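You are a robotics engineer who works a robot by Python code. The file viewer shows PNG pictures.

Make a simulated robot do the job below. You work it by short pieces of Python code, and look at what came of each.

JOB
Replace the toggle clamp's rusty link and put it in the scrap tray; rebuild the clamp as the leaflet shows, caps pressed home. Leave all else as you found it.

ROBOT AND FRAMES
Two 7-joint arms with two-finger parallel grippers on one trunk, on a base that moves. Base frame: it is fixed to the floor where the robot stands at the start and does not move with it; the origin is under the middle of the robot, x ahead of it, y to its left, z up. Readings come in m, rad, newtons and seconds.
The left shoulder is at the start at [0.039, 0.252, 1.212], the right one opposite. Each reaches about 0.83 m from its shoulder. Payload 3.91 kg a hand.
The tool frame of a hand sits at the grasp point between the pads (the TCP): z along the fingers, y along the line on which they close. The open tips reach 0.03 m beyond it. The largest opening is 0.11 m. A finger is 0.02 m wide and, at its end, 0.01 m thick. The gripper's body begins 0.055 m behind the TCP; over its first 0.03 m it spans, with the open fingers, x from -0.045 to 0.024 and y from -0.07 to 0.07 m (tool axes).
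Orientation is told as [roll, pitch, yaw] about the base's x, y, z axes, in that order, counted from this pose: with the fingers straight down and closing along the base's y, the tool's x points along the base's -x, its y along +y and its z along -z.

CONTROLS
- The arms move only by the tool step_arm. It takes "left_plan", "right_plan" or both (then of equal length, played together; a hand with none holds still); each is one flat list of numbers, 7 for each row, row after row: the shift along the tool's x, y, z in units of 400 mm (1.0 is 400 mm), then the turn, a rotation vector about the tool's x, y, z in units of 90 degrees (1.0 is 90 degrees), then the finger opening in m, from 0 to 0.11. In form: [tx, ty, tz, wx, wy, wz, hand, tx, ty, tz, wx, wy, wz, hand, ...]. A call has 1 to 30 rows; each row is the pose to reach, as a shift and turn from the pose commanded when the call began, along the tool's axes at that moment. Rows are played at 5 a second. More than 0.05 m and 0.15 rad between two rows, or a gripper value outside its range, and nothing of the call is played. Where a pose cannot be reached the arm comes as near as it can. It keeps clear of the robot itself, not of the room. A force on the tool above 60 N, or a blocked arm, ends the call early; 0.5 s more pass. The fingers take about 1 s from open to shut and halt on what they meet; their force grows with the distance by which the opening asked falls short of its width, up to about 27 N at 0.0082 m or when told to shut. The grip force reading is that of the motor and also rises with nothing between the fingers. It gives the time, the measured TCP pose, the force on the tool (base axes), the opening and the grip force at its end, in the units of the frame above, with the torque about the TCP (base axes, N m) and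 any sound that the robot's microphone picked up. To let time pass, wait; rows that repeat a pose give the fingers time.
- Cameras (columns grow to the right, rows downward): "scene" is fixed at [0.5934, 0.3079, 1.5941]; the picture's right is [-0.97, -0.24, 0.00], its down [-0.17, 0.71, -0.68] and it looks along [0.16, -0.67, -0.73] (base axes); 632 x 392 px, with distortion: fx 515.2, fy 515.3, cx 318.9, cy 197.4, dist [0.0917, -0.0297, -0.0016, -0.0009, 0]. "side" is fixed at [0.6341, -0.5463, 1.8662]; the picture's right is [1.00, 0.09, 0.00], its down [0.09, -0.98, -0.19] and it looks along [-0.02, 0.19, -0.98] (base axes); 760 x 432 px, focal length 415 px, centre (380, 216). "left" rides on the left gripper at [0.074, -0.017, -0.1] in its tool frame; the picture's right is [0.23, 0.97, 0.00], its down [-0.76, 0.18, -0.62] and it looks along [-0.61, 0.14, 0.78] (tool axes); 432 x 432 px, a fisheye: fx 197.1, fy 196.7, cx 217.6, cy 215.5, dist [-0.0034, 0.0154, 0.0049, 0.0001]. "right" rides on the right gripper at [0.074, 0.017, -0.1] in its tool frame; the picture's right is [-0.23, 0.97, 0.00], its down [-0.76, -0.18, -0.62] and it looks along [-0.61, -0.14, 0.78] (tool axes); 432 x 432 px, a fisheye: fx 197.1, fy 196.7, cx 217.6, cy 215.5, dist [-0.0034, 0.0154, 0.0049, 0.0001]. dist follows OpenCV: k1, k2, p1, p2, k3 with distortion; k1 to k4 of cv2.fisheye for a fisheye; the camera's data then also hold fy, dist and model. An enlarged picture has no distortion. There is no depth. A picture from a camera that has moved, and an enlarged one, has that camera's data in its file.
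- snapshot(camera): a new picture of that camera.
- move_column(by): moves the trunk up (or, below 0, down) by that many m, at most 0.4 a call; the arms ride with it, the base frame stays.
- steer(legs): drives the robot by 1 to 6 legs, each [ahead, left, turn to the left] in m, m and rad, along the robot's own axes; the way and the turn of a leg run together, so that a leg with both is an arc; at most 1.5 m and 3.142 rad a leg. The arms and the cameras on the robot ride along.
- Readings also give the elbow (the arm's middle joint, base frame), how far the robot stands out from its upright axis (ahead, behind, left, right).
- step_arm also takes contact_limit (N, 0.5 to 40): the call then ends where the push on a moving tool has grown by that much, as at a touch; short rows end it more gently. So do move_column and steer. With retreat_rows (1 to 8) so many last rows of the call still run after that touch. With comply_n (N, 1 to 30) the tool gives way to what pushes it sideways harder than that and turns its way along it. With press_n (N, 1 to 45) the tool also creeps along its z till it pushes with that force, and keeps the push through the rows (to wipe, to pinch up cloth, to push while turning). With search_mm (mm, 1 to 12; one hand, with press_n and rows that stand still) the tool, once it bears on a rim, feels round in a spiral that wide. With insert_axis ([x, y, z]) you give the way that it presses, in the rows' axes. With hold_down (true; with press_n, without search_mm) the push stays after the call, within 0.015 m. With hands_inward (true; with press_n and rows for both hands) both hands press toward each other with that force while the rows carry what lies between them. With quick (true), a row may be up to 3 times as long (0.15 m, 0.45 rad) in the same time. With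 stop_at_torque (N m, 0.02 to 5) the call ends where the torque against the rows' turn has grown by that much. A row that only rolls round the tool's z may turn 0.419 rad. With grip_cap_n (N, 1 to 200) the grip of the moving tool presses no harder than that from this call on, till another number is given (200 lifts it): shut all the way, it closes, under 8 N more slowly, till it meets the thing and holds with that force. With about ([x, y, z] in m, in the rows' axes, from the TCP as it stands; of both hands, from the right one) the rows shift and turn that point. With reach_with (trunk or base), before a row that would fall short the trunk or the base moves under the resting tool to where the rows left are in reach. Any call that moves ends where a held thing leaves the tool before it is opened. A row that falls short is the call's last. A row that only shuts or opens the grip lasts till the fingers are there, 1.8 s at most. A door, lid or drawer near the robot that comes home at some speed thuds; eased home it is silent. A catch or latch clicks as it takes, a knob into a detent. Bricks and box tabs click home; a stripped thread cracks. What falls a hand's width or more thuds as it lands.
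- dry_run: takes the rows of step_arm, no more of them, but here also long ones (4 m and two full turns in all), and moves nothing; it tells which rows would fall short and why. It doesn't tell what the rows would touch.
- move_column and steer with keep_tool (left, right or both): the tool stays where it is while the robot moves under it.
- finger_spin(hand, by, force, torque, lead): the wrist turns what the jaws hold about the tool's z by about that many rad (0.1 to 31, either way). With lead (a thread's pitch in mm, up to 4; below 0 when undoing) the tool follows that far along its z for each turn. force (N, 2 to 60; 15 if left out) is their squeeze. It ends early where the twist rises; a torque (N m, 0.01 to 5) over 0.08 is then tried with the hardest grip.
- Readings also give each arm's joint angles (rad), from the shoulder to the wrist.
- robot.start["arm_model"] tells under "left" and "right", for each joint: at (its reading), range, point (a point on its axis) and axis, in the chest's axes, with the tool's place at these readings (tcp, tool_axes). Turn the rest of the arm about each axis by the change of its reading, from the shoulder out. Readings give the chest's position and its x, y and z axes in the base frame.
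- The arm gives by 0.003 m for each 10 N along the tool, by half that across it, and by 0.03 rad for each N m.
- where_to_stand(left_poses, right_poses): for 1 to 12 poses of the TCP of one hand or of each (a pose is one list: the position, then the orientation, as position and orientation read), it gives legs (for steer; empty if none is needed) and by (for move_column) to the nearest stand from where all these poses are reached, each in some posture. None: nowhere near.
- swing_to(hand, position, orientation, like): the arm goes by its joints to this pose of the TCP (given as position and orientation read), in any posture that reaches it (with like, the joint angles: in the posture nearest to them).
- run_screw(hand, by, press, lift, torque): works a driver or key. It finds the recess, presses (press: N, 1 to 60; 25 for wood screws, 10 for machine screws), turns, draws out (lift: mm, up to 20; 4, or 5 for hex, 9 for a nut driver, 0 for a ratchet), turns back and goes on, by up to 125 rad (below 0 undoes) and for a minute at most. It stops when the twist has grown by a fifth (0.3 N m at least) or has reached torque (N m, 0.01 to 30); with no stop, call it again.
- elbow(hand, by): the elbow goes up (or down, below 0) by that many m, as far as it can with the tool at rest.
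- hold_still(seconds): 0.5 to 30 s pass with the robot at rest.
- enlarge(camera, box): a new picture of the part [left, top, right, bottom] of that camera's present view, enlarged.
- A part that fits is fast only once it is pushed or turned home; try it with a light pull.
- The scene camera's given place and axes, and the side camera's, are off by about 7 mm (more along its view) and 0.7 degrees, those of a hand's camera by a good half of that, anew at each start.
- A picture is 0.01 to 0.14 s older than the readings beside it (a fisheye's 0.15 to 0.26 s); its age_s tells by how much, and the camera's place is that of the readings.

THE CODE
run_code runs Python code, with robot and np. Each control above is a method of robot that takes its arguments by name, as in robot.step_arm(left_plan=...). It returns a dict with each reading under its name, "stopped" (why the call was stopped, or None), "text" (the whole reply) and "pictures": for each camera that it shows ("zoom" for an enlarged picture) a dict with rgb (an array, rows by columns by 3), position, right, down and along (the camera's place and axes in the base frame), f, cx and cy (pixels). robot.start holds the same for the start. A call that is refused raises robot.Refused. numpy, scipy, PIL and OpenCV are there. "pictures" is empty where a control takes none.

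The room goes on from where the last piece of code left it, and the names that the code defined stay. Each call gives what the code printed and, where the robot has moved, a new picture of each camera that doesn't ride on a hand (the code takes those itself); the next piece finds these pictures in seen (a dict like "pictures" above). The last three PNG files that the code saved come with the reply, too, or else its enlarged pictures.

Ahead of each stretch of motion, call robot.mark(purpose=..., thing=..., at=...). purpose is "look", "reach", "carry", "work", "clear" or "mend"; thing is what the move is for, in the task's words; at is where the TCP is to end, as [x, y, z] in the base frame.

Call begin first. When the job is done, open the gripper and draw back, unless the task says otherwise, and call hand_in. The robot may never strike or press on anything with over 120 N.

Request:
begin()

```text
The code runs in /workdir/runs/start0.
time_s: 0.0
left_position: [0.4274, -0.0627, 1.1101]
left_orientation: [-0.001, 0.0, 0.003]
left_force: [0.1, -0.9, 0.1]
left_ft_torque: [0.02, 0.01, 0.01]
left_width: 0.11
left_finger_force: 0.1
left_joint angles: [2.075, 0.052, -1.536, 1.508, -1.379, 1.627, -1.676]
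left_elbow: [0.3668, 0.2408, 1.2761]
right_position: [0.3192, -0.3822, 1.0621]
right_orientation: [-0.001, 0.001, 0.001]
right_force: [0.7, -0.4, -0.1]
right_ft_torque: [0.0, -0.03, -0.01]
right_width: 0.1101
right_finger_force: 0.1
right_joint angles: [0.19, 2.306, -0.119, 2.316, 2.025, -0.923, 0.592]
right_elbow: [0.096, -0.5027, 1.4234]
trunk travel left (down, up): [-0.467, 0.047]
robot x, y, heading: [-0.0009, 0.0016, -0.001]
stands out: [0.474, 0.28, 0.314, 0.581]
chest position: [0.0185, -0.0, 1.2175]
chest axes: [[0.9525, 0.0, -0.3047], [0.0, 1.0, 0.0], [0.3047, 0.0, 0.9525]]
at 0 s; pictures: scene, side
```

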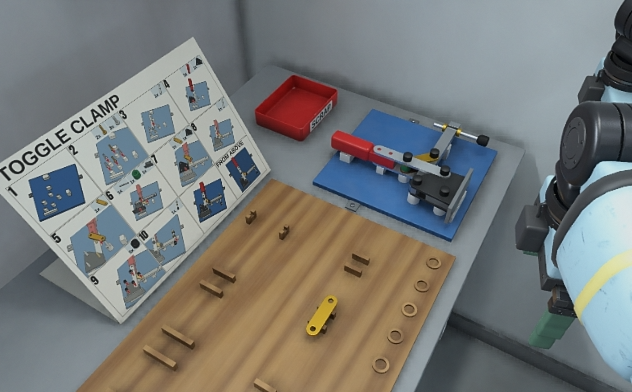

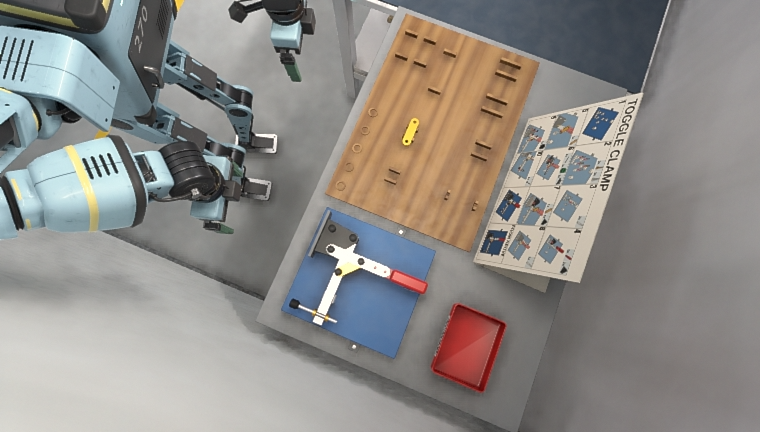

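```python
from PIL import Image
import cv2
def sv(p,name,scale=1):
    im=Image.fromarray(p['rgb'])
    if scale!=1: im=im.resize((int(im.width*scale),int(im.height*scale)),Image.LANCZOS)
    im.save(name)
r=robot.enlarge(camera='scene',box=[0,30,280,330]); z=r['pictures']['zoom']; print(z['rgb'].shape,{k:v for k,v in z.items() if k!='rgb'}); sv(z,'a.png')
r=robot.enlarge(camera='scene',box=[310,100,510,250]); z=r['pictures']['zoom']; sv(z,'b.png')
r=robot.enlarge(camera='side',box=[275,200,445,360]); z=r['pictures']['zoom']; sv(z,'c.png')
print(robot.start.keys()); print(robot.start['arm_model'])
```

```text
(389, 632, 3) {'position': array([0.5934, 0.3079, 1.5941]), 'right': array([-0.9716, -0.2365,  0.    ]), 'down': array([-0.1724,  0.7084, -0.6844]), 'along': array([ 0.1619, -0.665 , -0.7291]), 'f': 674.6, 'cx': 414.3, 'cy': 216.6, 'age_s': 0.029}
dict_keys(['stopped', 'text', 'time_s', 'left_position', 'left_orientation', 'left_force', 'left_ft_torque', 'left_width', 'left_finger_force', 'left_joint angles', 'left_elbow', 'right_position', 'right_orientation', 'right_force', 'right_ft_torque', 'right_width', 'right_finger_force', 'right_joint angles', 'right_elbow', 'trunk travel left (down, up)', 'robot x, y, heading', 'stands out', 'chest position', 'chest axes', 'pictures', 'arm_model'])
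{'left': {'at': [2.0752, 0.05253, -1.53676, 1.50831, -1.37933, 1.62612, -1.67569], 'range': [[-1.15192, 2.96706], [-0.40143, 2.56563], [-2.56563, 2.56563], [0.03491, 2.51327], [-2.86234, 2.86234], [-2.00713, 2.00713], [-3.00197, 3.00197]], 'point': [[0.02, 0.182, 0.0], [0.02, 0.252, 0.0], [0.1073, 0.2572, 0.0482], [0.3118, 0.2395, 0.1623], [0.3462, 0.1454, 0.185], [0.3638, -0.062, 0.2028], [0.3805, -0.062, 0.1504]], 'axis': [[0.0, -1.0, 0.0], [-0.4833, 0.0, 0.8754], [-0.8742, -0.0525, -0.4827], [0.4846, -0.034, -0.8741], [-0.084, 0.9928, -0.0852], [0.947, 0.1062, 0.3032], [-0.305, 0.0002, 0.9524]], 'slides': [False, False, False, False, False, False, False], 'tcp': [0.4217, -0.0621, 0.0219], 'tool_axes': [[-0.9524, -0.0014, -0.305], [-0.0013, 1.0, -0.0007], [0.305, -0.0002, -0.9524]]}, 'right': {'at': [0.18954, 2.3061, -0.11833, 2.31623, 2.02406, -0.92328, 0.59167], 'range': [[-1.15192, 2.96706], [-0.40143, 2.56563], [-2.56563, 2.56563], [0.03491, 2.51327], [-2.86234, 2.86234], [-2.00713, 2.00713], [-3.00197, 3.00197]], 'point': [[0.02, -0.182, 0.0], [0.02, -0.252, 0.0], [0.0074, -0.326, 0.0658], [0.0077, -0.5012, 0.2223], [0.1051, -0.4754, 0.2022], [0.2753, -0.3825, 0.1244], [0.2921, -0.3825, 0.0721]], 'axis': [[0.0, -1.0, 0.0], [-0.9821, 0.0, -0.1885], [-0.1264, -0.7416, 0.6588], [-0.0229, 0.6661, 0.7455], [0.8145, 0.4448, -0.3725], [0.5312, -0.8299, 0.1705], [0.3053, -0.0002, -0.9523]], 'slides': [False, False, False, False, False, False, False], 'tcp': [0.3333, -0.3825, -0.0565], 'tool_axes': [[-0.9523, -0.0002, -0.3053], [-0.0001, 1.0, -0.0003], [0.3053, -0.0002, -0.9523]]}}
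at 0 s; pictures: a.png, b.png, c.png
```

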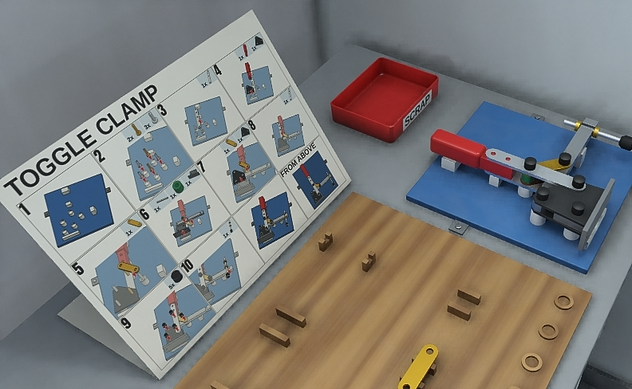

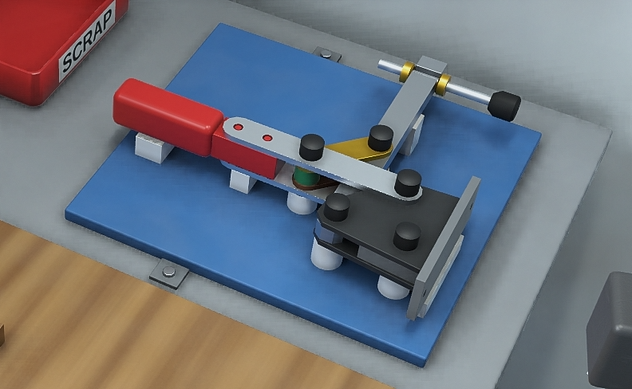

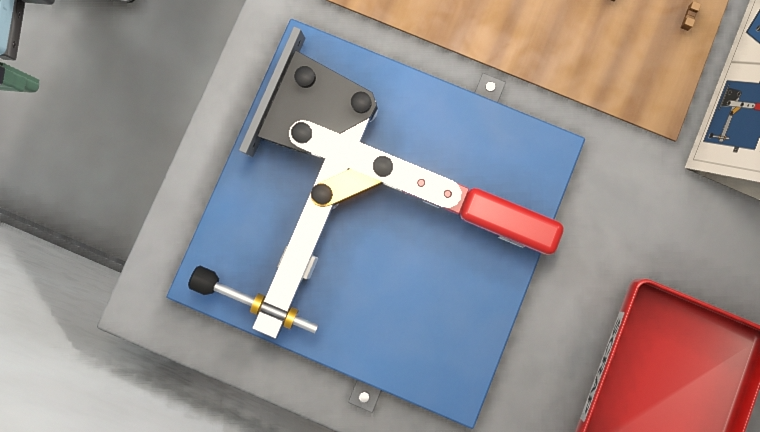

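```python
def zoom(cam,box):
    return robot.enlarge(camera=cam,box=list(box))['pictures']['zoom']
def ray(p,u,v):
    d=p['along']+p['right']*(u-p['cx'])/p['f']+p['down']*(v-p['cy'])/p.get('fy',p['f'])
    return d/np.linalg.norm(d)
def proj(p,X):
    X=np.asarray(X,float); d=X-p['position']
    z=d@p['along']
    return np.stack([p['cx']+p['f']*(d@p['right'])/z,p['cy']+p['f']*(d@p['down'])/z],-1)
def onz(p,u,v,z):
    d=ray(p,u,v); t=(z-p['position'][2])/d[2]; return p['position']+t*d
def tri(obs):
    A=np.zeros((3,3));b=np.zeros(3)
    for p,u,v in obs:
        d=ray(p,u,v);M=np.eye(3)-np.outer(d,d);A+=M;b+=M@p['position']
    X=np.linalg.solve(A,b)
    res=[np.linalg.norm(np.cross(X-p['position'],ray(p,u,v))) for p,u,v in obs]
    return X,res
sv(zoom('scene',[0,150,110,230]),'a.png',1.6)
sv(zoom('scene',[60,110,170,190]),'b.png',1.6)
sv(zoom('scene',[120,50,230,150]),'c.png',1.6)
```

```text
at 0 s; pictures: a.png, b.png, c.png
```

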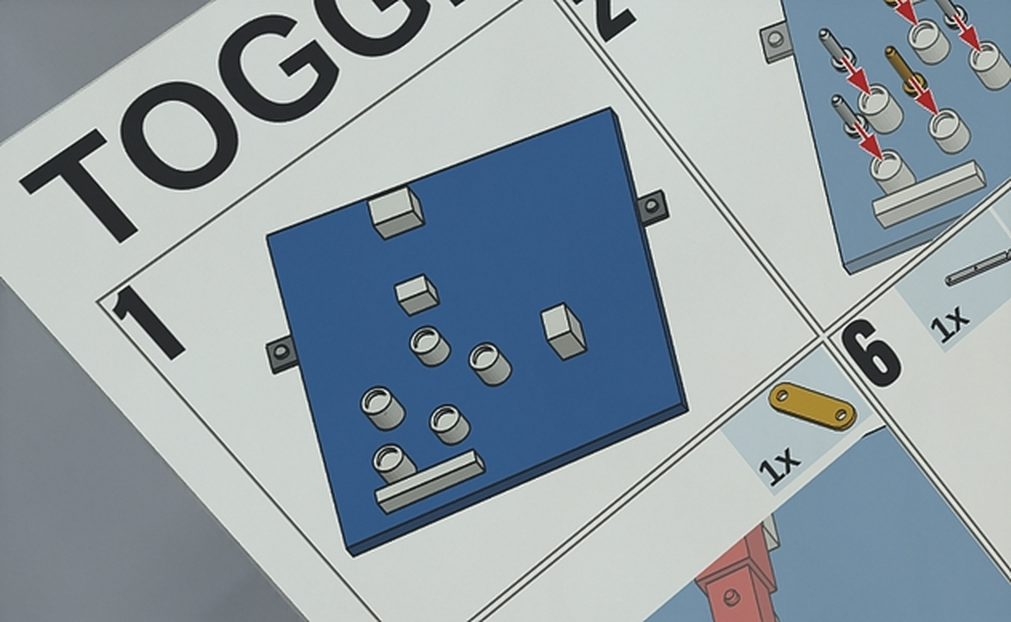

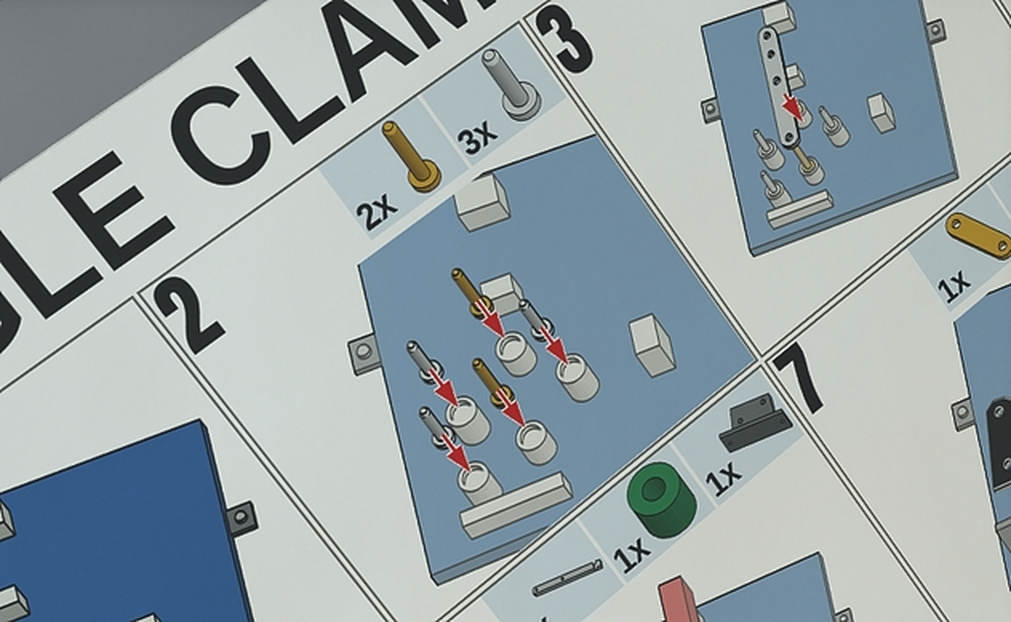

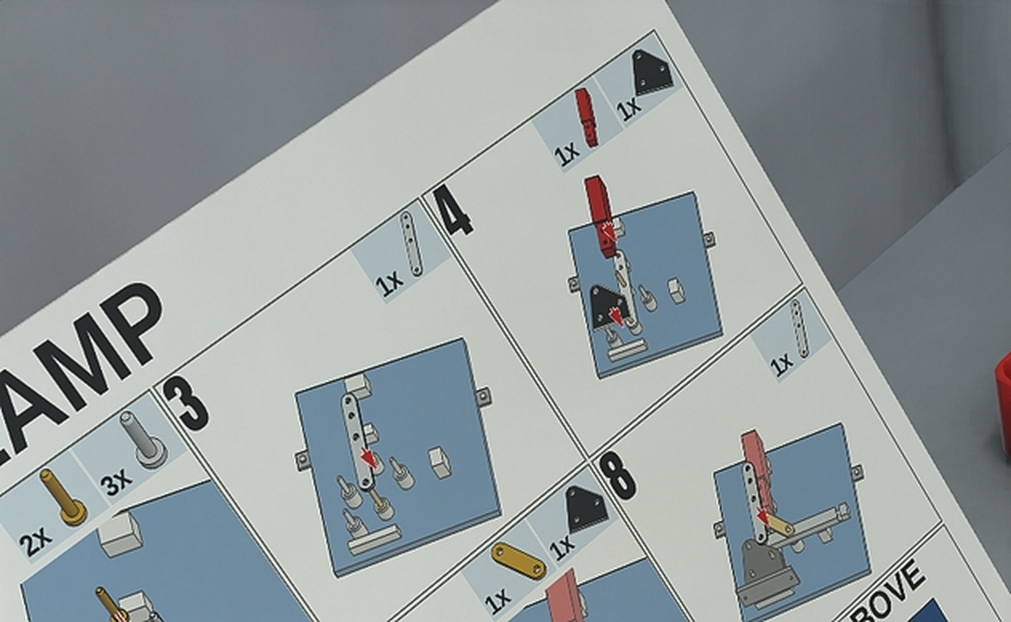

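```python
sv(zoom('scene',[40,190,150,275]),'a.png',1.6)
sv(zoom('scene',[95,150,205,230]),'b.png',1.6)
sv(zoom('scene',[145,100,255,185]),'c.png',1.6)
```

```text
at 0 s; pictures: a.png, b.png, c.png
```

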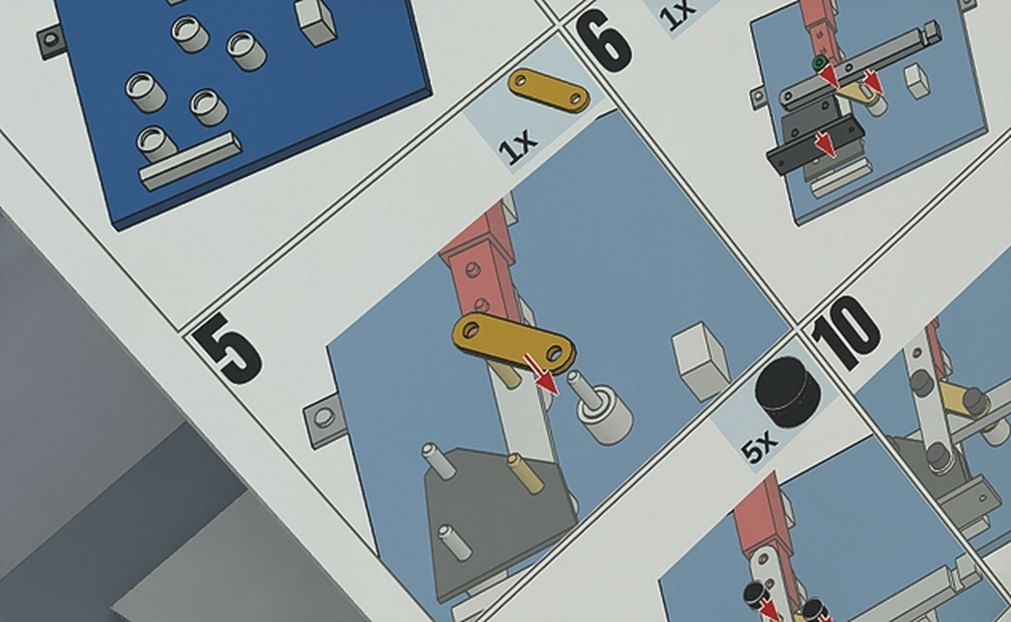

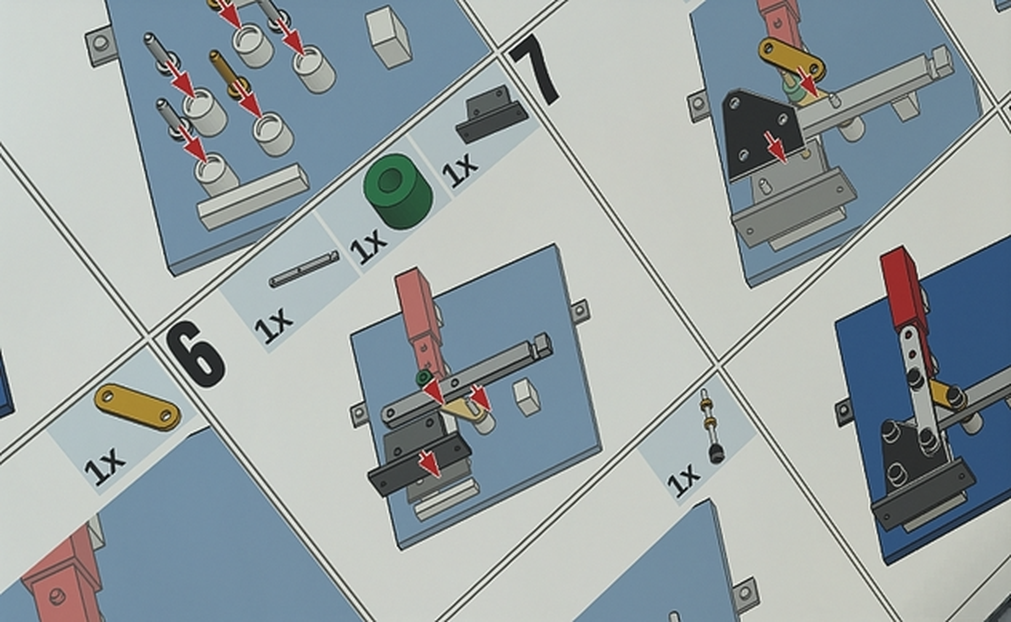

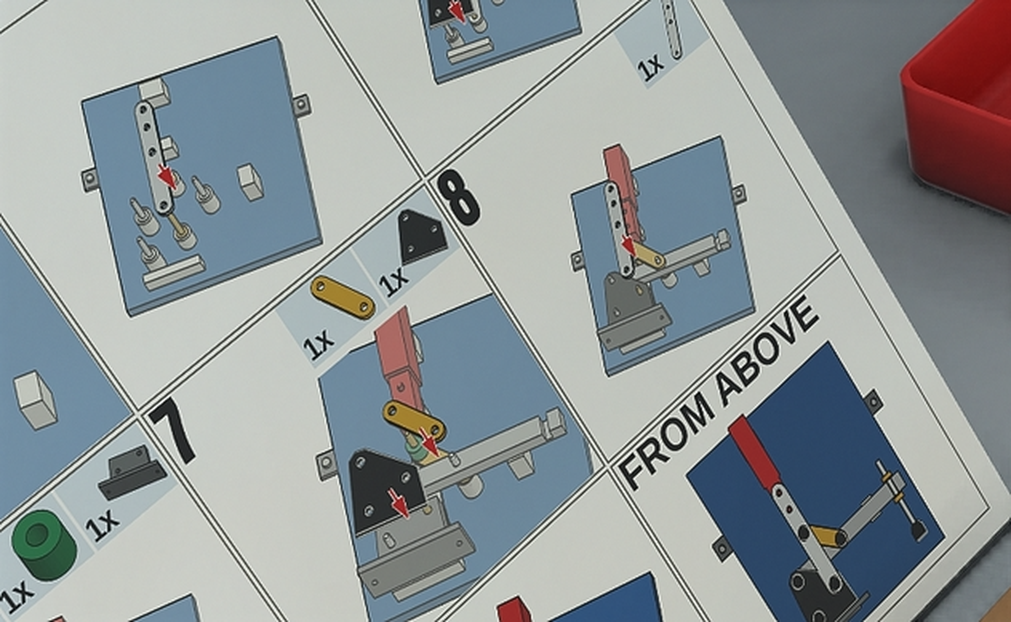

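```python
sv(zoom('scene',[80,230,190,320]),'a.png',1.6)
sv(zoom('scene',[130,190,240,275]),'b.png',1.6)
sv(zoom('scene',[180,135,290,230]),'c.png',1.6)
```

```text
at 0 s; pictures: a.png, b.png, c.png
```

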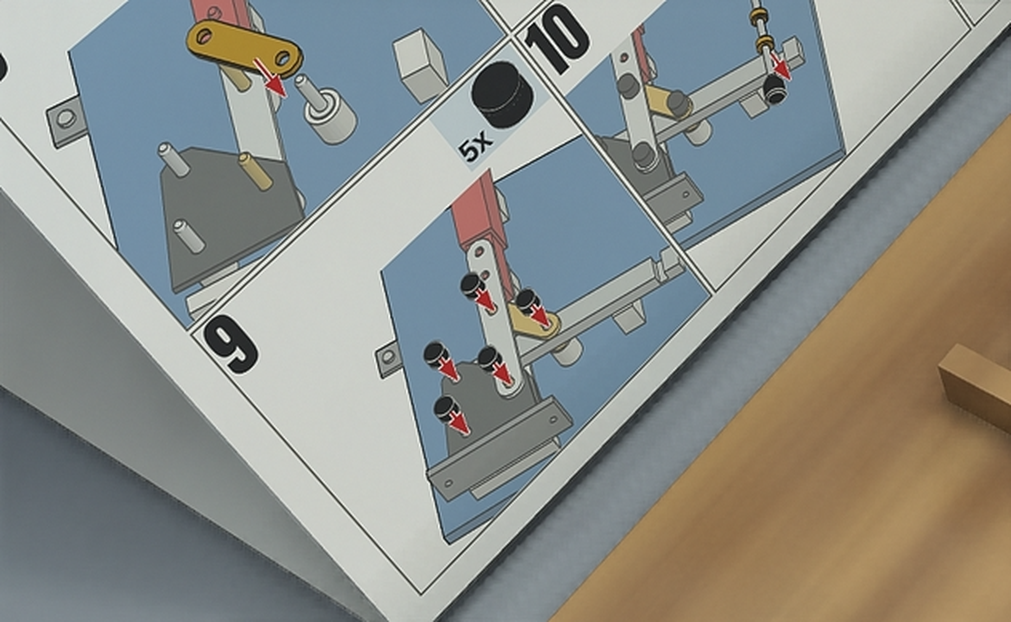

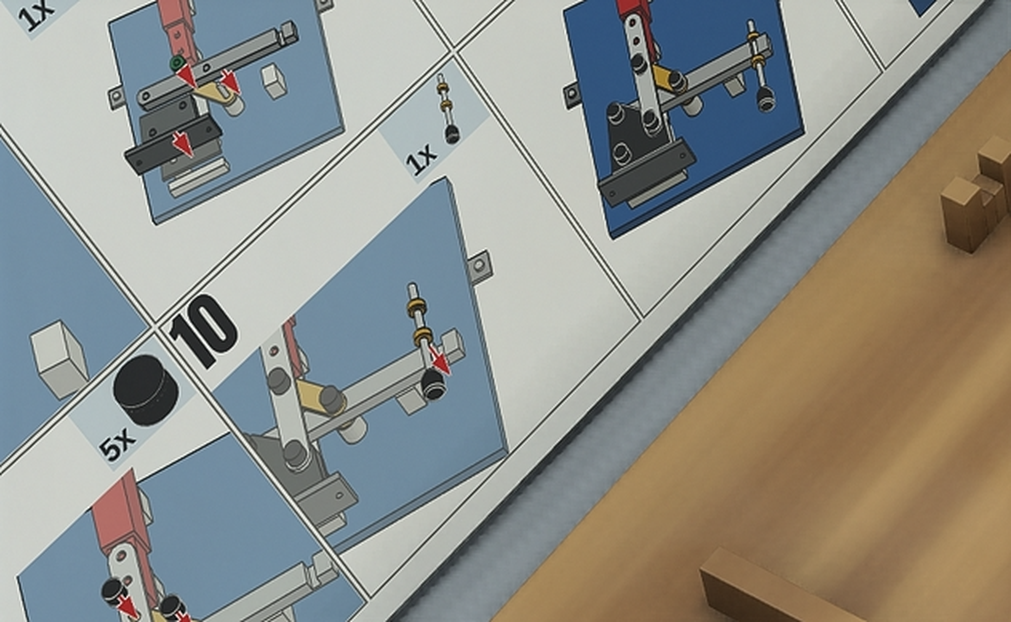

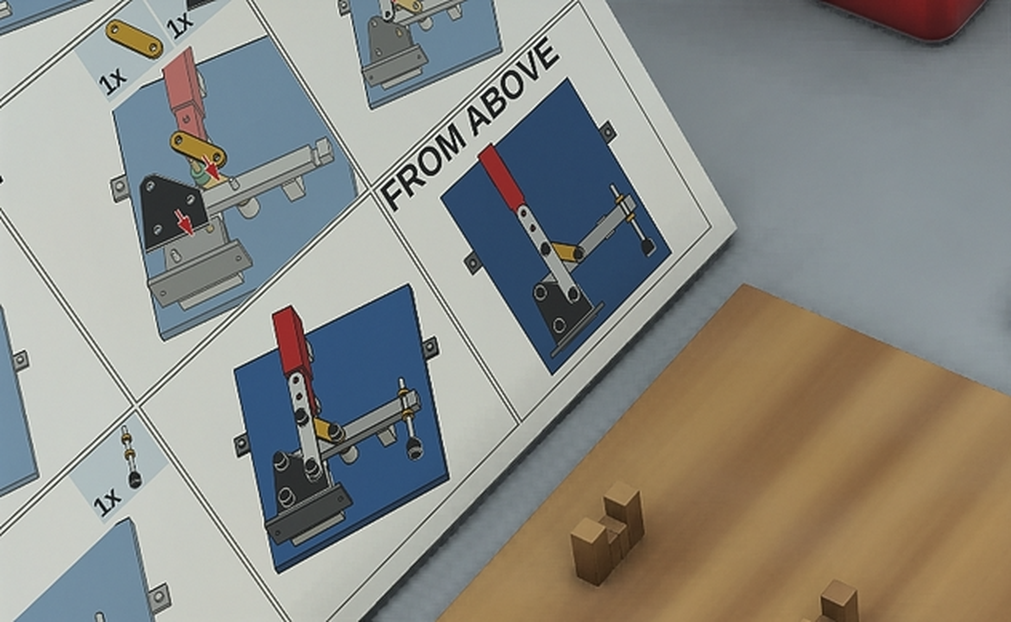

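```python
Z1=zoom('scene',[380,140,485,225]); sv(Z1,'a.png',2)
Z2=zoom('scene',[395,110,500,175]); sv(Z2,'b.png',2)
Z3=zoom('side',[300,210,427,282]); sv(Z3,'c.png',2)
for z in (Z1,Z2,Z3): print(z['rgb'].shape,z['f'],z['cx'],z['cy'])
```

```text
(389, 632, 3) 2365.9 -202.3 262.7
(389, 632, 3) 3091.4 -449.3 521.7
(432, 760, 3) 2484.9 478.7 36.5
at 0 s; pictures: a.png, b.png, c.png
```

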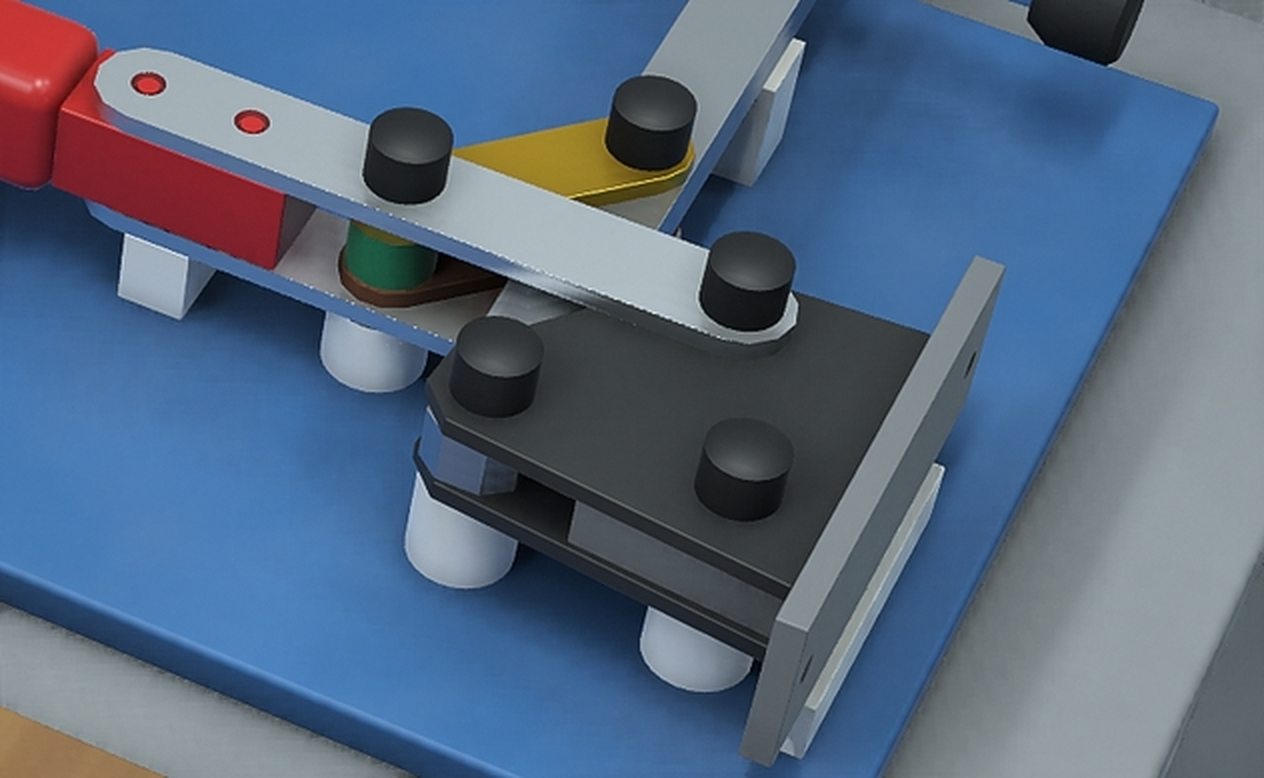

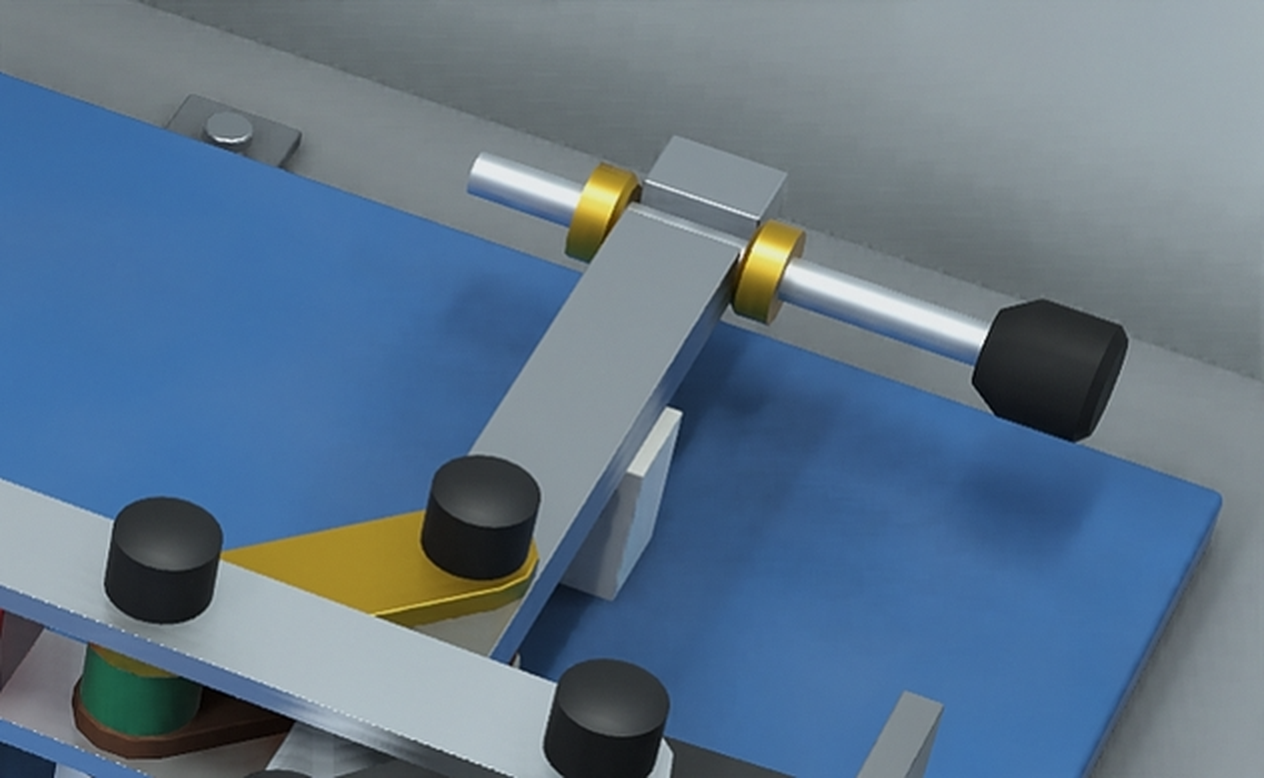

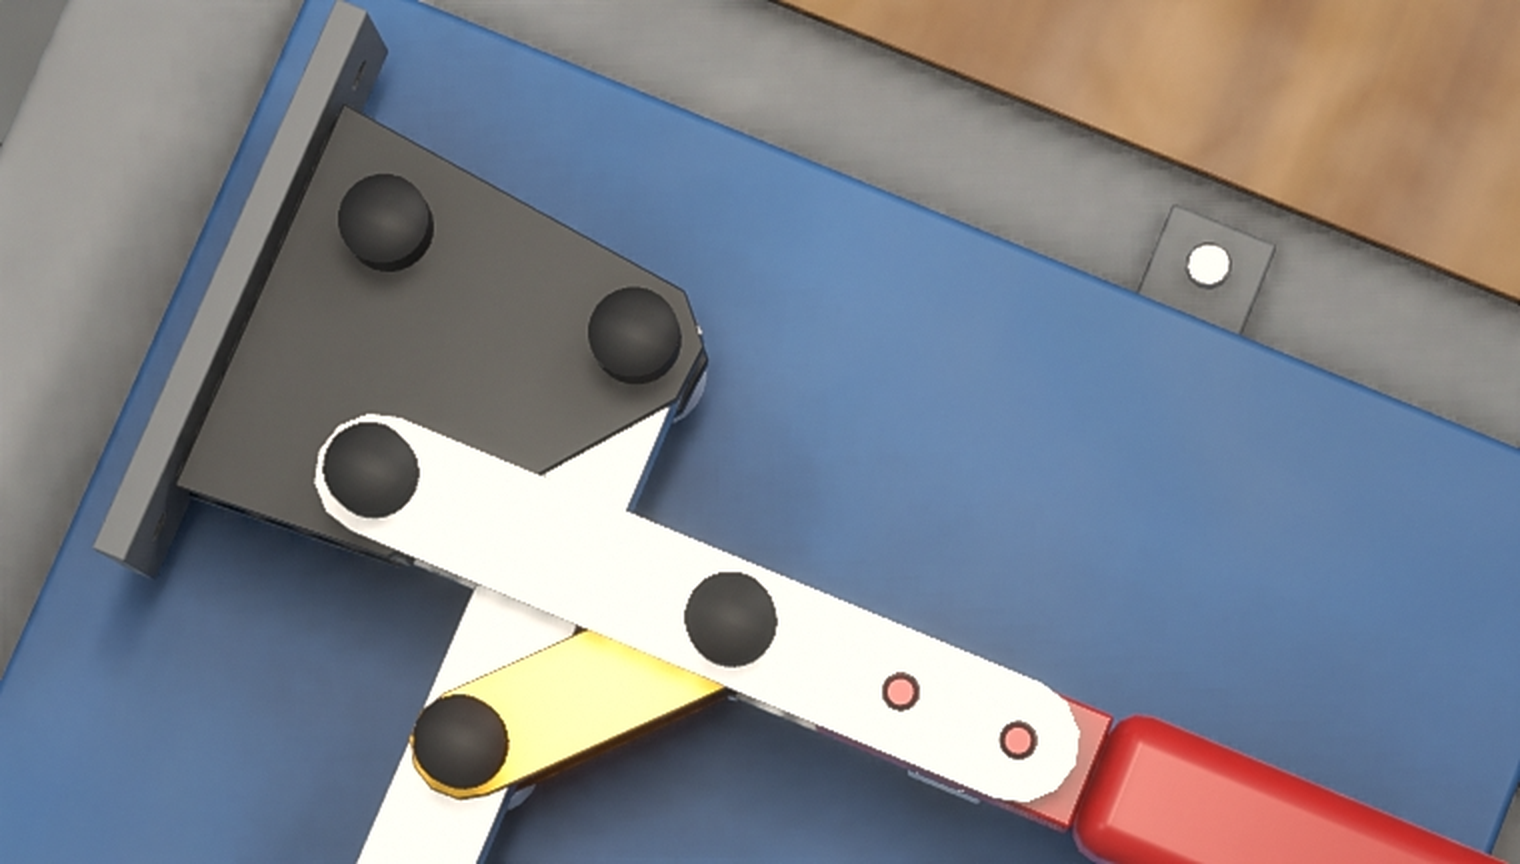

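```python
Z4=zoom('side',[320,0,550,130]); sv(Z4,'a.png',2)
Z5=zoom('side',[320,100,550,255]); sv(Z5,'b.png',2)
Z6=zoom('scene',[230,200,460,392]); sv(Z6,'c.png',2)
for z in (Z4,Z5,Z6): print(z['rgb'].shape,z['f'],z['cx'],z['cy'])
```

```text
(432, 760, 3) 1372.1 198.3 713.7
(432, 760, 3) 1157.3 226.7 323.3
(389, 632, 3) 1056.4 263.0 -5.5
at 0 s; pictures: a.png, b.png, c.png
```

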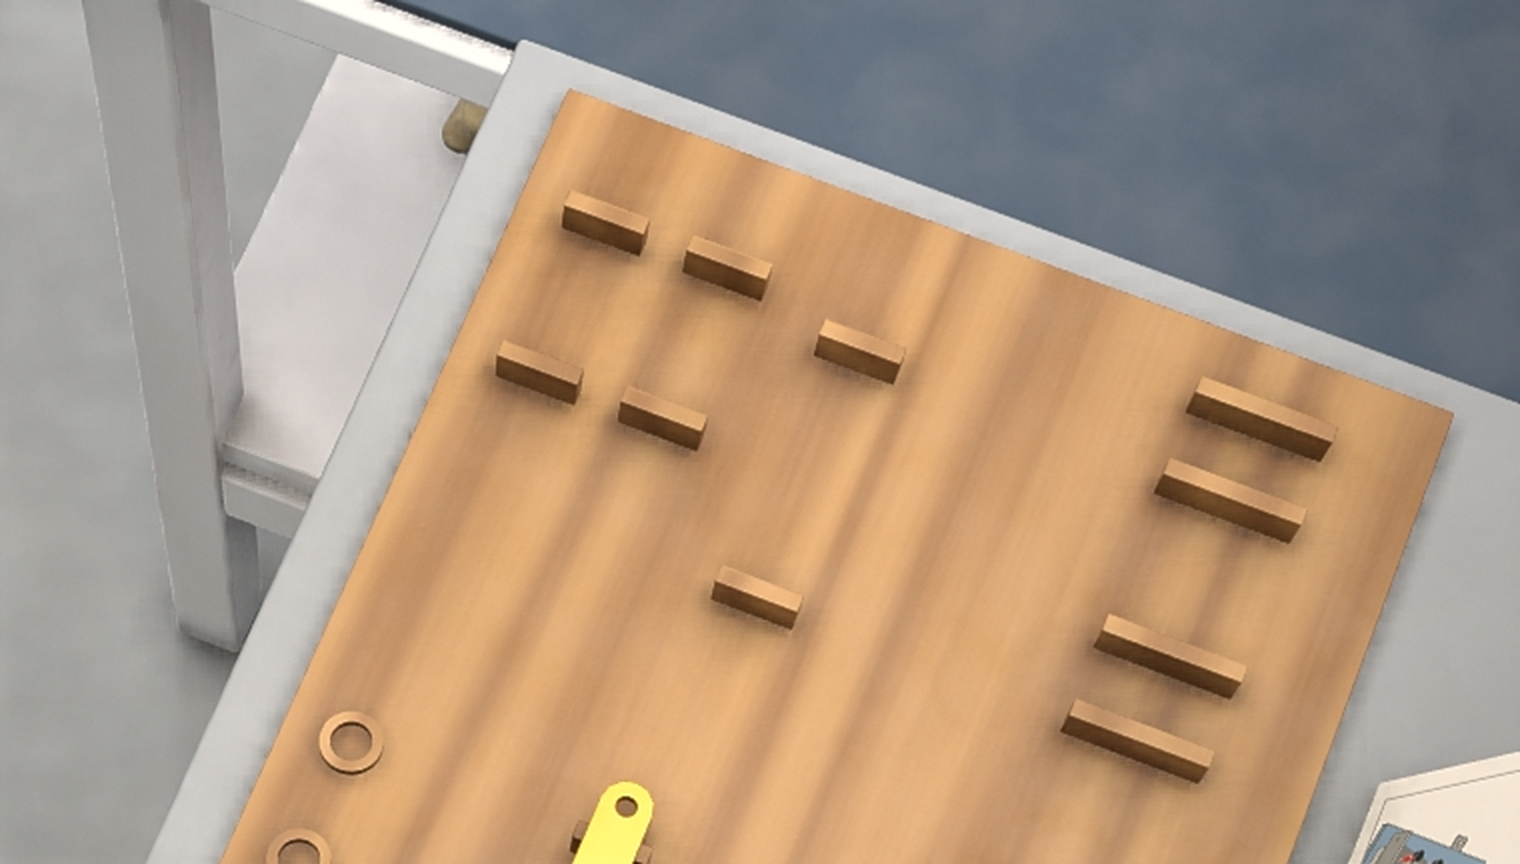

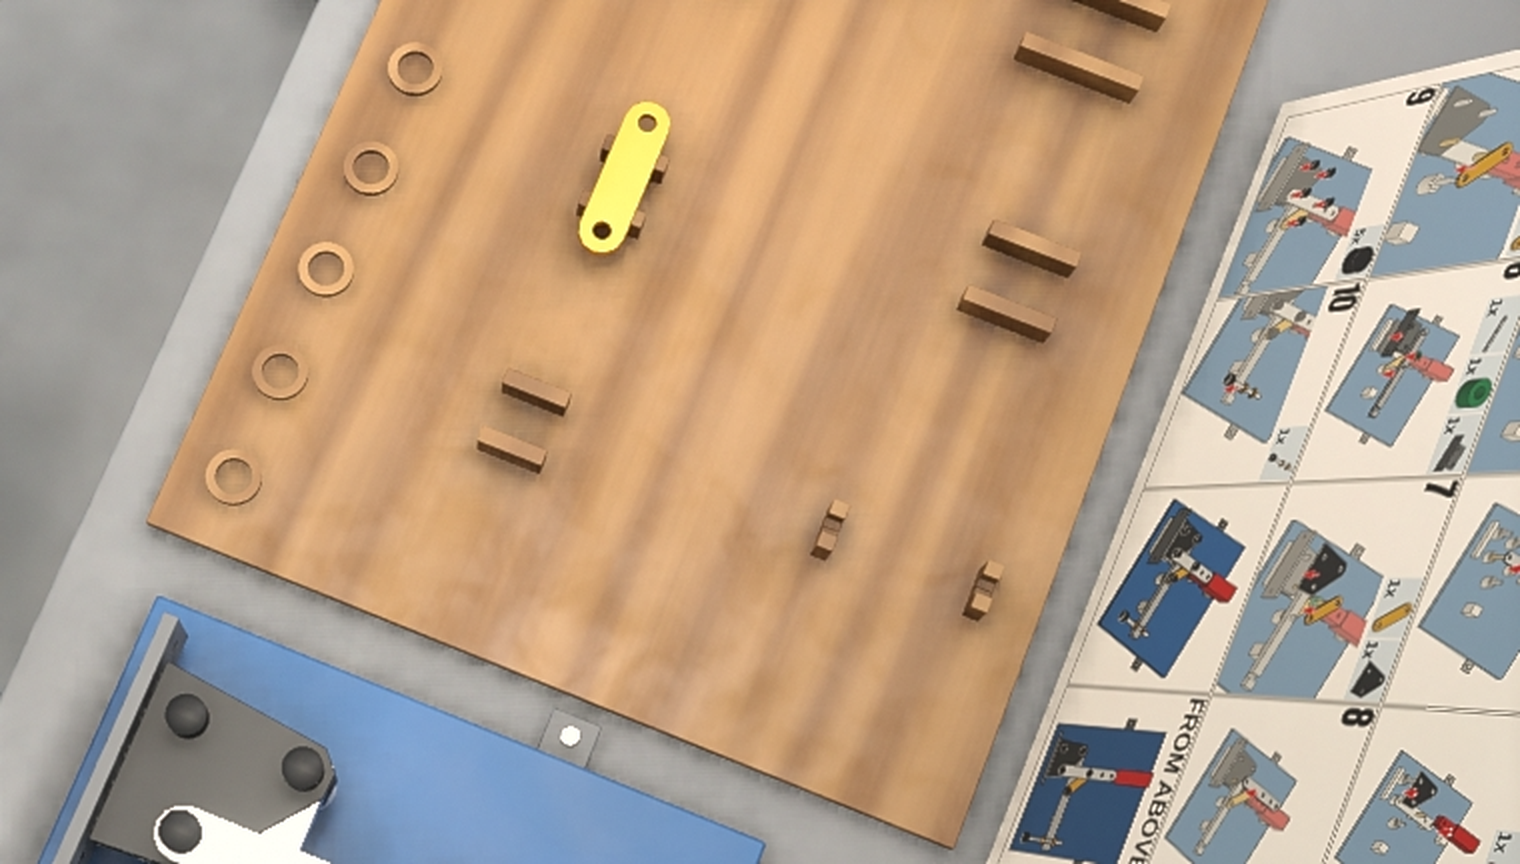

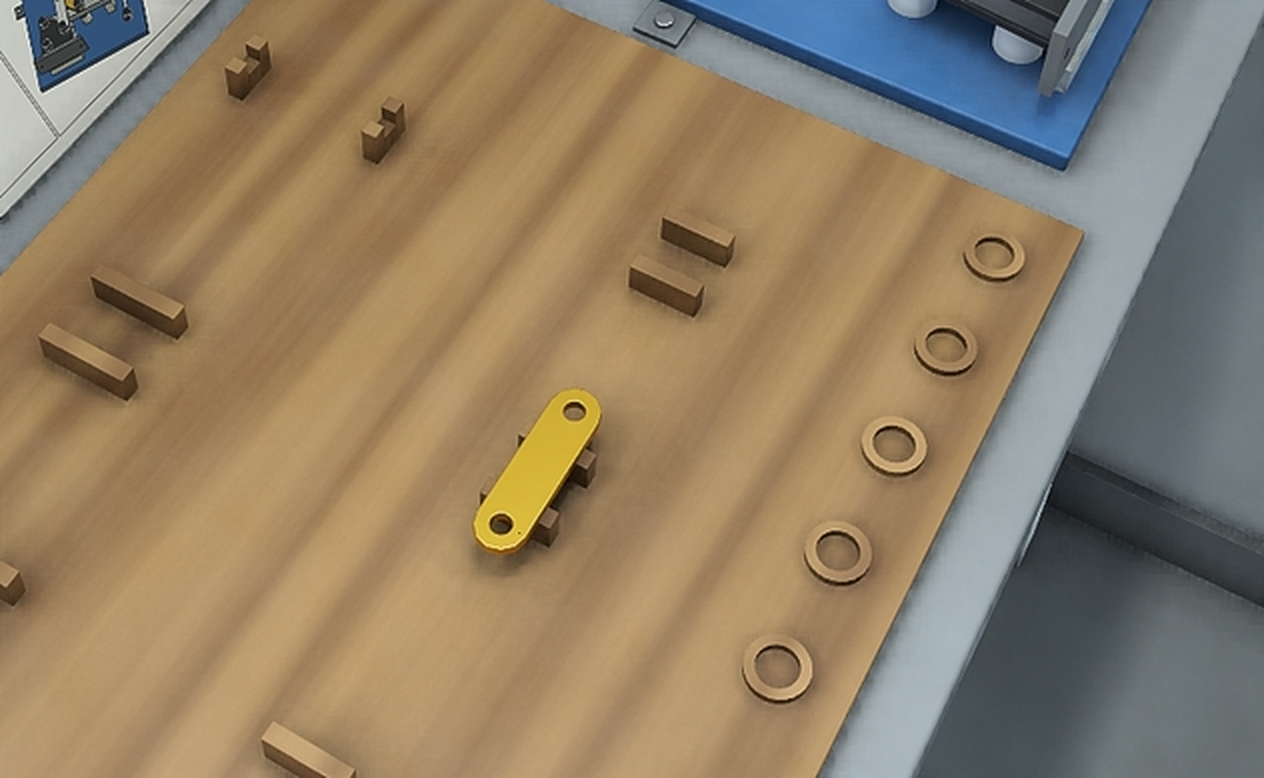

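```python
C={'A':[(Z1,747,449),(Z3,384,219)],'B':[(Z1,498,346),(Z3,634,333)],'C':[(Z1,750,260),(Z3,370,467)],'D':[(Z1,410,136),(Z3,731,617)],'E':[(Z1,654,102),(Z3,461,740)],
'p1':[(Z1,252,122),(Z3,901,691)],'p2':[(Z1,148,83),(Z3,1018,739)],
'r1':[(Z6,994,255),(Z5,233,476)],'r2':[(Z6,946,347),(Z5,280,372)],'r3':[(Z6,894,444),(Z5,326,268)],'r4':[(Z6,838,551),(Z5,371,168)],'r5':[(Z6,777,667),(Z5,414,68)],
'l1':[(Z6,501,523),(Z5,647,122)],'l2':[(Z6,574,410),(Z5,602,230)],'bc':[(Z6,1084,232),(Z5,148,522)],'bolt':[(Z6,664,18),(Z3,1208,264)]}
P0={}
for k,o in C.items():
    X,res=tri([(p,u/2,v/2) for p,u,v in o]); P0[k]=X; print(k,X.round(4),np.round(res,4))
print(np.linalg.norm(P0['l1']-P0['l2']),np.linalg.norm((P0['D']-P0['E'])[:2]))
d=P0['r5']-P0['r1'];print(np.degrees(np.arctan2(d[1],d[0])))
d=P0['p2']-P0['C'];print(np.degrees(np.arctan2(d[1],d[0])))
for h in('left','right'):
    p=robot.snapshot(camera=h)['pictures'][h]; print({k:v for k,v in p.items() if k!='rgb'}); sv(p,h+'.png',2)
print({k:v for k,v in Z3.items() if k!='rgb'})
```

```text
A [ 0.5164 -0.398   0.9047] [0.0081 0.0081]
B [ 0.5681 -0.4159  0.9045] [0.0088 0.0088]
C [ 0.5202 -0.4474  0.9112] [0.0084 0.0084]
D [ 0.5931 -0.4696  0.9104] [0.0093 0.0093]
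E [ 0.5433 -0.4974  0.9069] [0.0089 0.0089]
p1 [ 0.6271 -0.4798  0.898 ] [0.0097 0.0097]
p2 [ 0.6508 -0.4868  0.8981] [0.0101 0.0101]
r1 [ 0.5163 -0.2756  0.838 ] [0.0075 0.0075]
r2 [ 0.5321 -0.2236  0.8364] [0.0071 0.0071]
r3 [ 0.5481 -0.1711  0.8366] [0.0069 0.0069]
r4 [ 0.564  -0.1189  0.8347] [0.0066 0.0066]
r5 [ 0.5796 -0.066   0.8335] [0.0067 0.0067]
l1 [ 0.6927 -0.0906  0.8507] [0.0077 0.0077]
l2 [ 0.6759 -0.1463  0.8519] [0.0079 0.0079]
bc [ 0.4788 -0.3     0.8351] [0.0069 0.0069]
bolt [ 0.6822 -0.3809  0.8361] [0.0098 0.0098]
0.05814977196058182 0.0570726132338476
73.17629735566015
-16.82062978304981
{'position': array([ 0.354 , -0.0779,  1.2111]), 'right': array([-0.2288,  0.9734, -0.001 ]), 'down': array([0.7612, 0.1795, 0.6231]), 'along': array([ 0.6068,  0.1419, -0.7821]), 'f': 197.1, 'cx': 217.6, 'cy': 215.5, 'fy': 196.7, 'dist': array([-0.0034,  0.0154,  0.0049,  0.0001]), 'model': 'fisheye', 'age_s': 0.23}
{'position': array([ 0.2463, -0.365 ,  1.1643]), 'right': array([ 2.280e-01,  9.737e-01, -8.000e-04]), 'down': array([ 0.7617, -0.1779,  0.6231]), 'along': array([ 0.6066, -0.1427, -0.7821]), 'f': 197.1, 'cx': 217.6, 'cy': 215.5, 'fy': 196.7, 'dist': array([-0.0034,  0.0154,  0.0049,  0.0001]), 'model': 'fisheye', 'age_s': 0.25}
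{'position': array([ 0.6341, -0.5463,  1.8662]), 'right': array([0.9961, 0.0877, 0.    ]), 'down': array([ 0.0861, -0.9777, -0.1918]), 'along': array([-0.0168,  0.191 , -0.9814]), 'f': 2484.9, 'cx': 478.7, 'cy': 36.5, 'age_s': 0.041}
at 0 s; pictures: left.png, right.png
```

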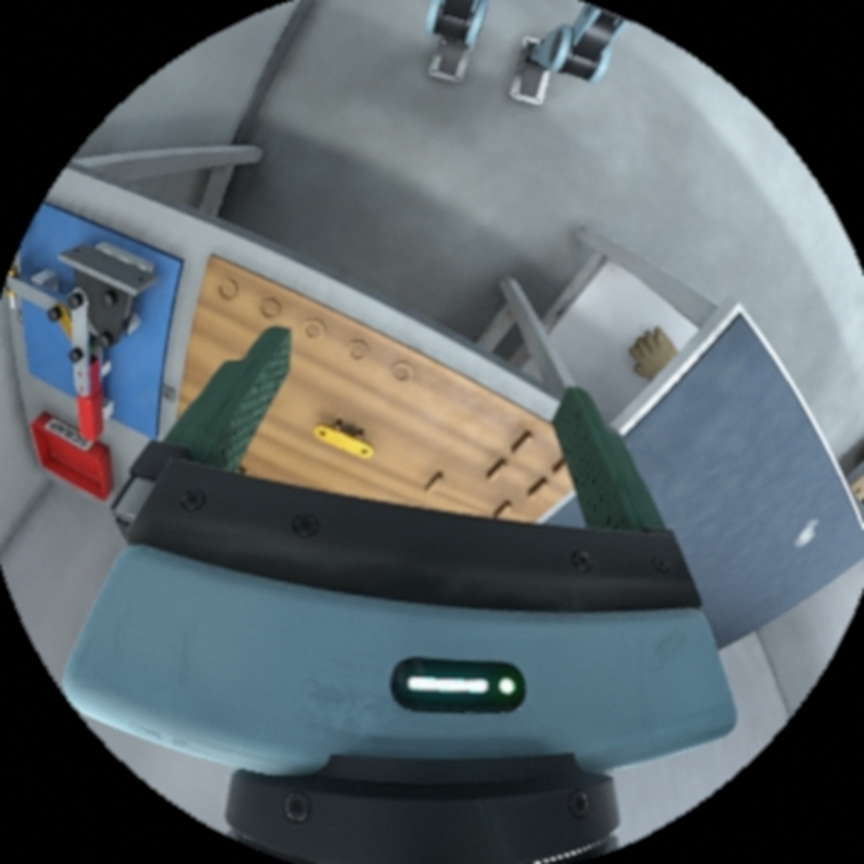

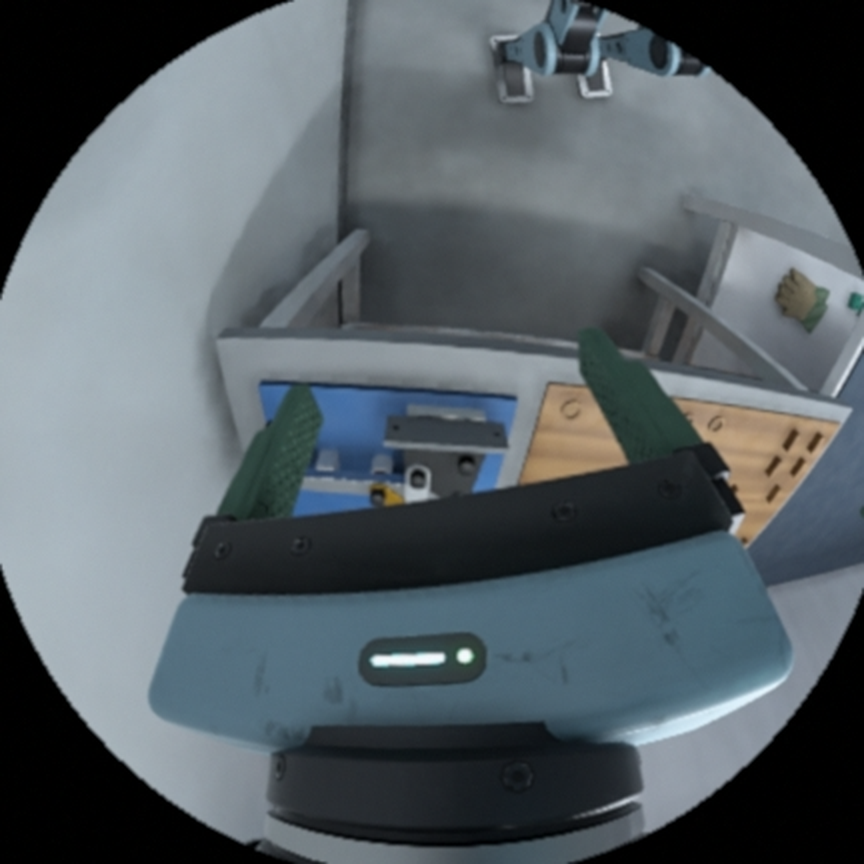

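```python
L1=zoom('left',[10,115,90,195]); sv(L1,'a.png',2)
L2=zoom('left',[100,125,215,240]); sv(L2,'b.png',2)
R1=zoom('right',[175,170,305,270]); sv(R1,'c.png',2)
for p in (L1,L2,R1): print(p['rgb'].shape,{k:v for k,v in p.items() if k!='rgb'})
S0=robot.start['pictures']['side']
th=np.radians(-17); U=np.array([np.cos(th),np.sin(th),0]); V=np.array([-np.sin(th),np.cos(th),0])
def uv(X): return np.array([X@U,X@V,X[2]]).round(4)
print('wall',uv(onz(S0,265,297,0)),uv(onz(S0,105,232,0)))
print('table',uv(onz(S0,257,320,0.83)),uv(onz(S0,399,6,0.83)))
print('feet',uv(onz(S0,277,143,0.02)),uv(onz(S0,271,189,0.02)))
for n,p,a,b in [('strap1',Z4,608,208),('strap1',Z4,542,358),('strap2',Z4,731,253),('strap2',Z4,666,404),('arm',Z4,864,337),('arm',Z4,760,584),('ch1',Z4,1268,405),('ch1',Z4,1237,487),('ch2',Z4,1176,642),('ch2',Z4,1143,729),('base',Z5,1035,241),('base',Z5,1010,307),('link',Z5,538,386),('link',Z5,513,446),('sp',Z5,832,524),('sp',Z5,987,585)]:
    print(n,uv(onz(p,a/2,b/2,0.848)))
print('tray',uv(onz(S0,468,347,0.85)))
for k in P0: print(k,uv(P0[k]))
```

```text
(432, 432, 3) {'position': array([ 0.354 , -0.0779,  1.2111]), 'right': array([-0.2288,  0.9734, -0.001 ]), 'down': array([0.7612, 0.1795, 0.6231]), 'along': array([ 0.6068,  0.1419, -0.7821]), 'f': 213.6, 'cx': 457.9, 'cy': 457.9, 'age_s': 0.23}
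(432, 432, 3) {'position': array([ 0.354 , -0.0779,  1.2111]), 'right': array([-0.2288,  0.9734, -0.001 ]), 'down': array([0.7612, 0.1795, 0.6231]), 'along': array([ 0.6068,  0.1419, -0.7821]), 'f': 596.1, 'cx': 439.9, 'cy': 343.1, 'age_s': 0.23}
(432, 432, 3) {'position': array([ 0.2463, -0.365 ,  1.1643]), 'right': array([ 2.280e-01,  9.737e-01, -8.000e-04]), 'down': array([ 0.7617, -0.1779,  0.6231]), 'along': array([ 0.6066, -0.1427, -0.7821]), 'f': 605.3, 'cx': 136.3, 'cy': 199.8, 'age_s': 0.25}
wall [ 0.2957 -0.5269  0.    ] [-0.5015 -0.5366  0.    ]
table [ 0.5102 -0.4994  0.83  ] [0.5134 0.4305 0.83  ]
feet [0.0519 0.1396 0.02  ] [ 0.1198 -0.0733  0.02  ]
strap1 [0.5797 0.3571 0.848 ]
strap1 [0.5794 0.2831 0.848 ]
strap2 [0.6342 0.3568 0.848 ]
strap2 [0.6338 0.2828 0.848 ]
arm [0.6983 0.3414 0.848 ]
arm [0.6973 0.2226 0.848 ]
ch1 [0.8615 0.3744 0.848 ]
ch1 [0.8615 0.335  0.848 ]
ch2 [0.8606 0.2615 0.848 ]
ch2 [0.8606 0.2212 0.848 ]
base [0.8698 0.1264 0.848 ]
base [0.8697 0.0917 0.848 ]
link [ 0.6818 -0.0253  0.848 ]
link [ 0.6817 -0.056   0.848 ]
sp [ 0.8292 -0.0359  0.848 ]
sp [ 0.9038 -0.0362  0.848 ]
tray [ 1.0009 -0.3661  0.85  ]
A [ 0.6102 -0.2297  0.9047]
B [ 0.6648 -0.2316  0.9045]
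C [ 0.6283 -0.2757  0.9112]
D [ 0.7045 -0.2756  0.9104]
E [ 0.665  -0.3168  0.9069]
p1 [ 0.7399 -0.2755  0.898 ]
p2 [ 0.7647 -0.2753  0.8981]
r1 [ 0.5743 -0.1126  0.838 ]
r2 [ 0.5742 -0.0582  0.8364]
r3 [ 0.5742 -0.0034  0.8366]
r4 [0.5741 0.0512 0.8347]
r5 [0.5736 0.1064 0.8335]
l1 [0.6889 0.1159 0.8507]
l2 [0.6891 0.0577 0.8519]
bc [ 0.5456 -0.1469  0.8351]
bolt [ 0.7637 -0.1648  0.8361]
at 0 s; pictures: a.png, b.png, c.png
```

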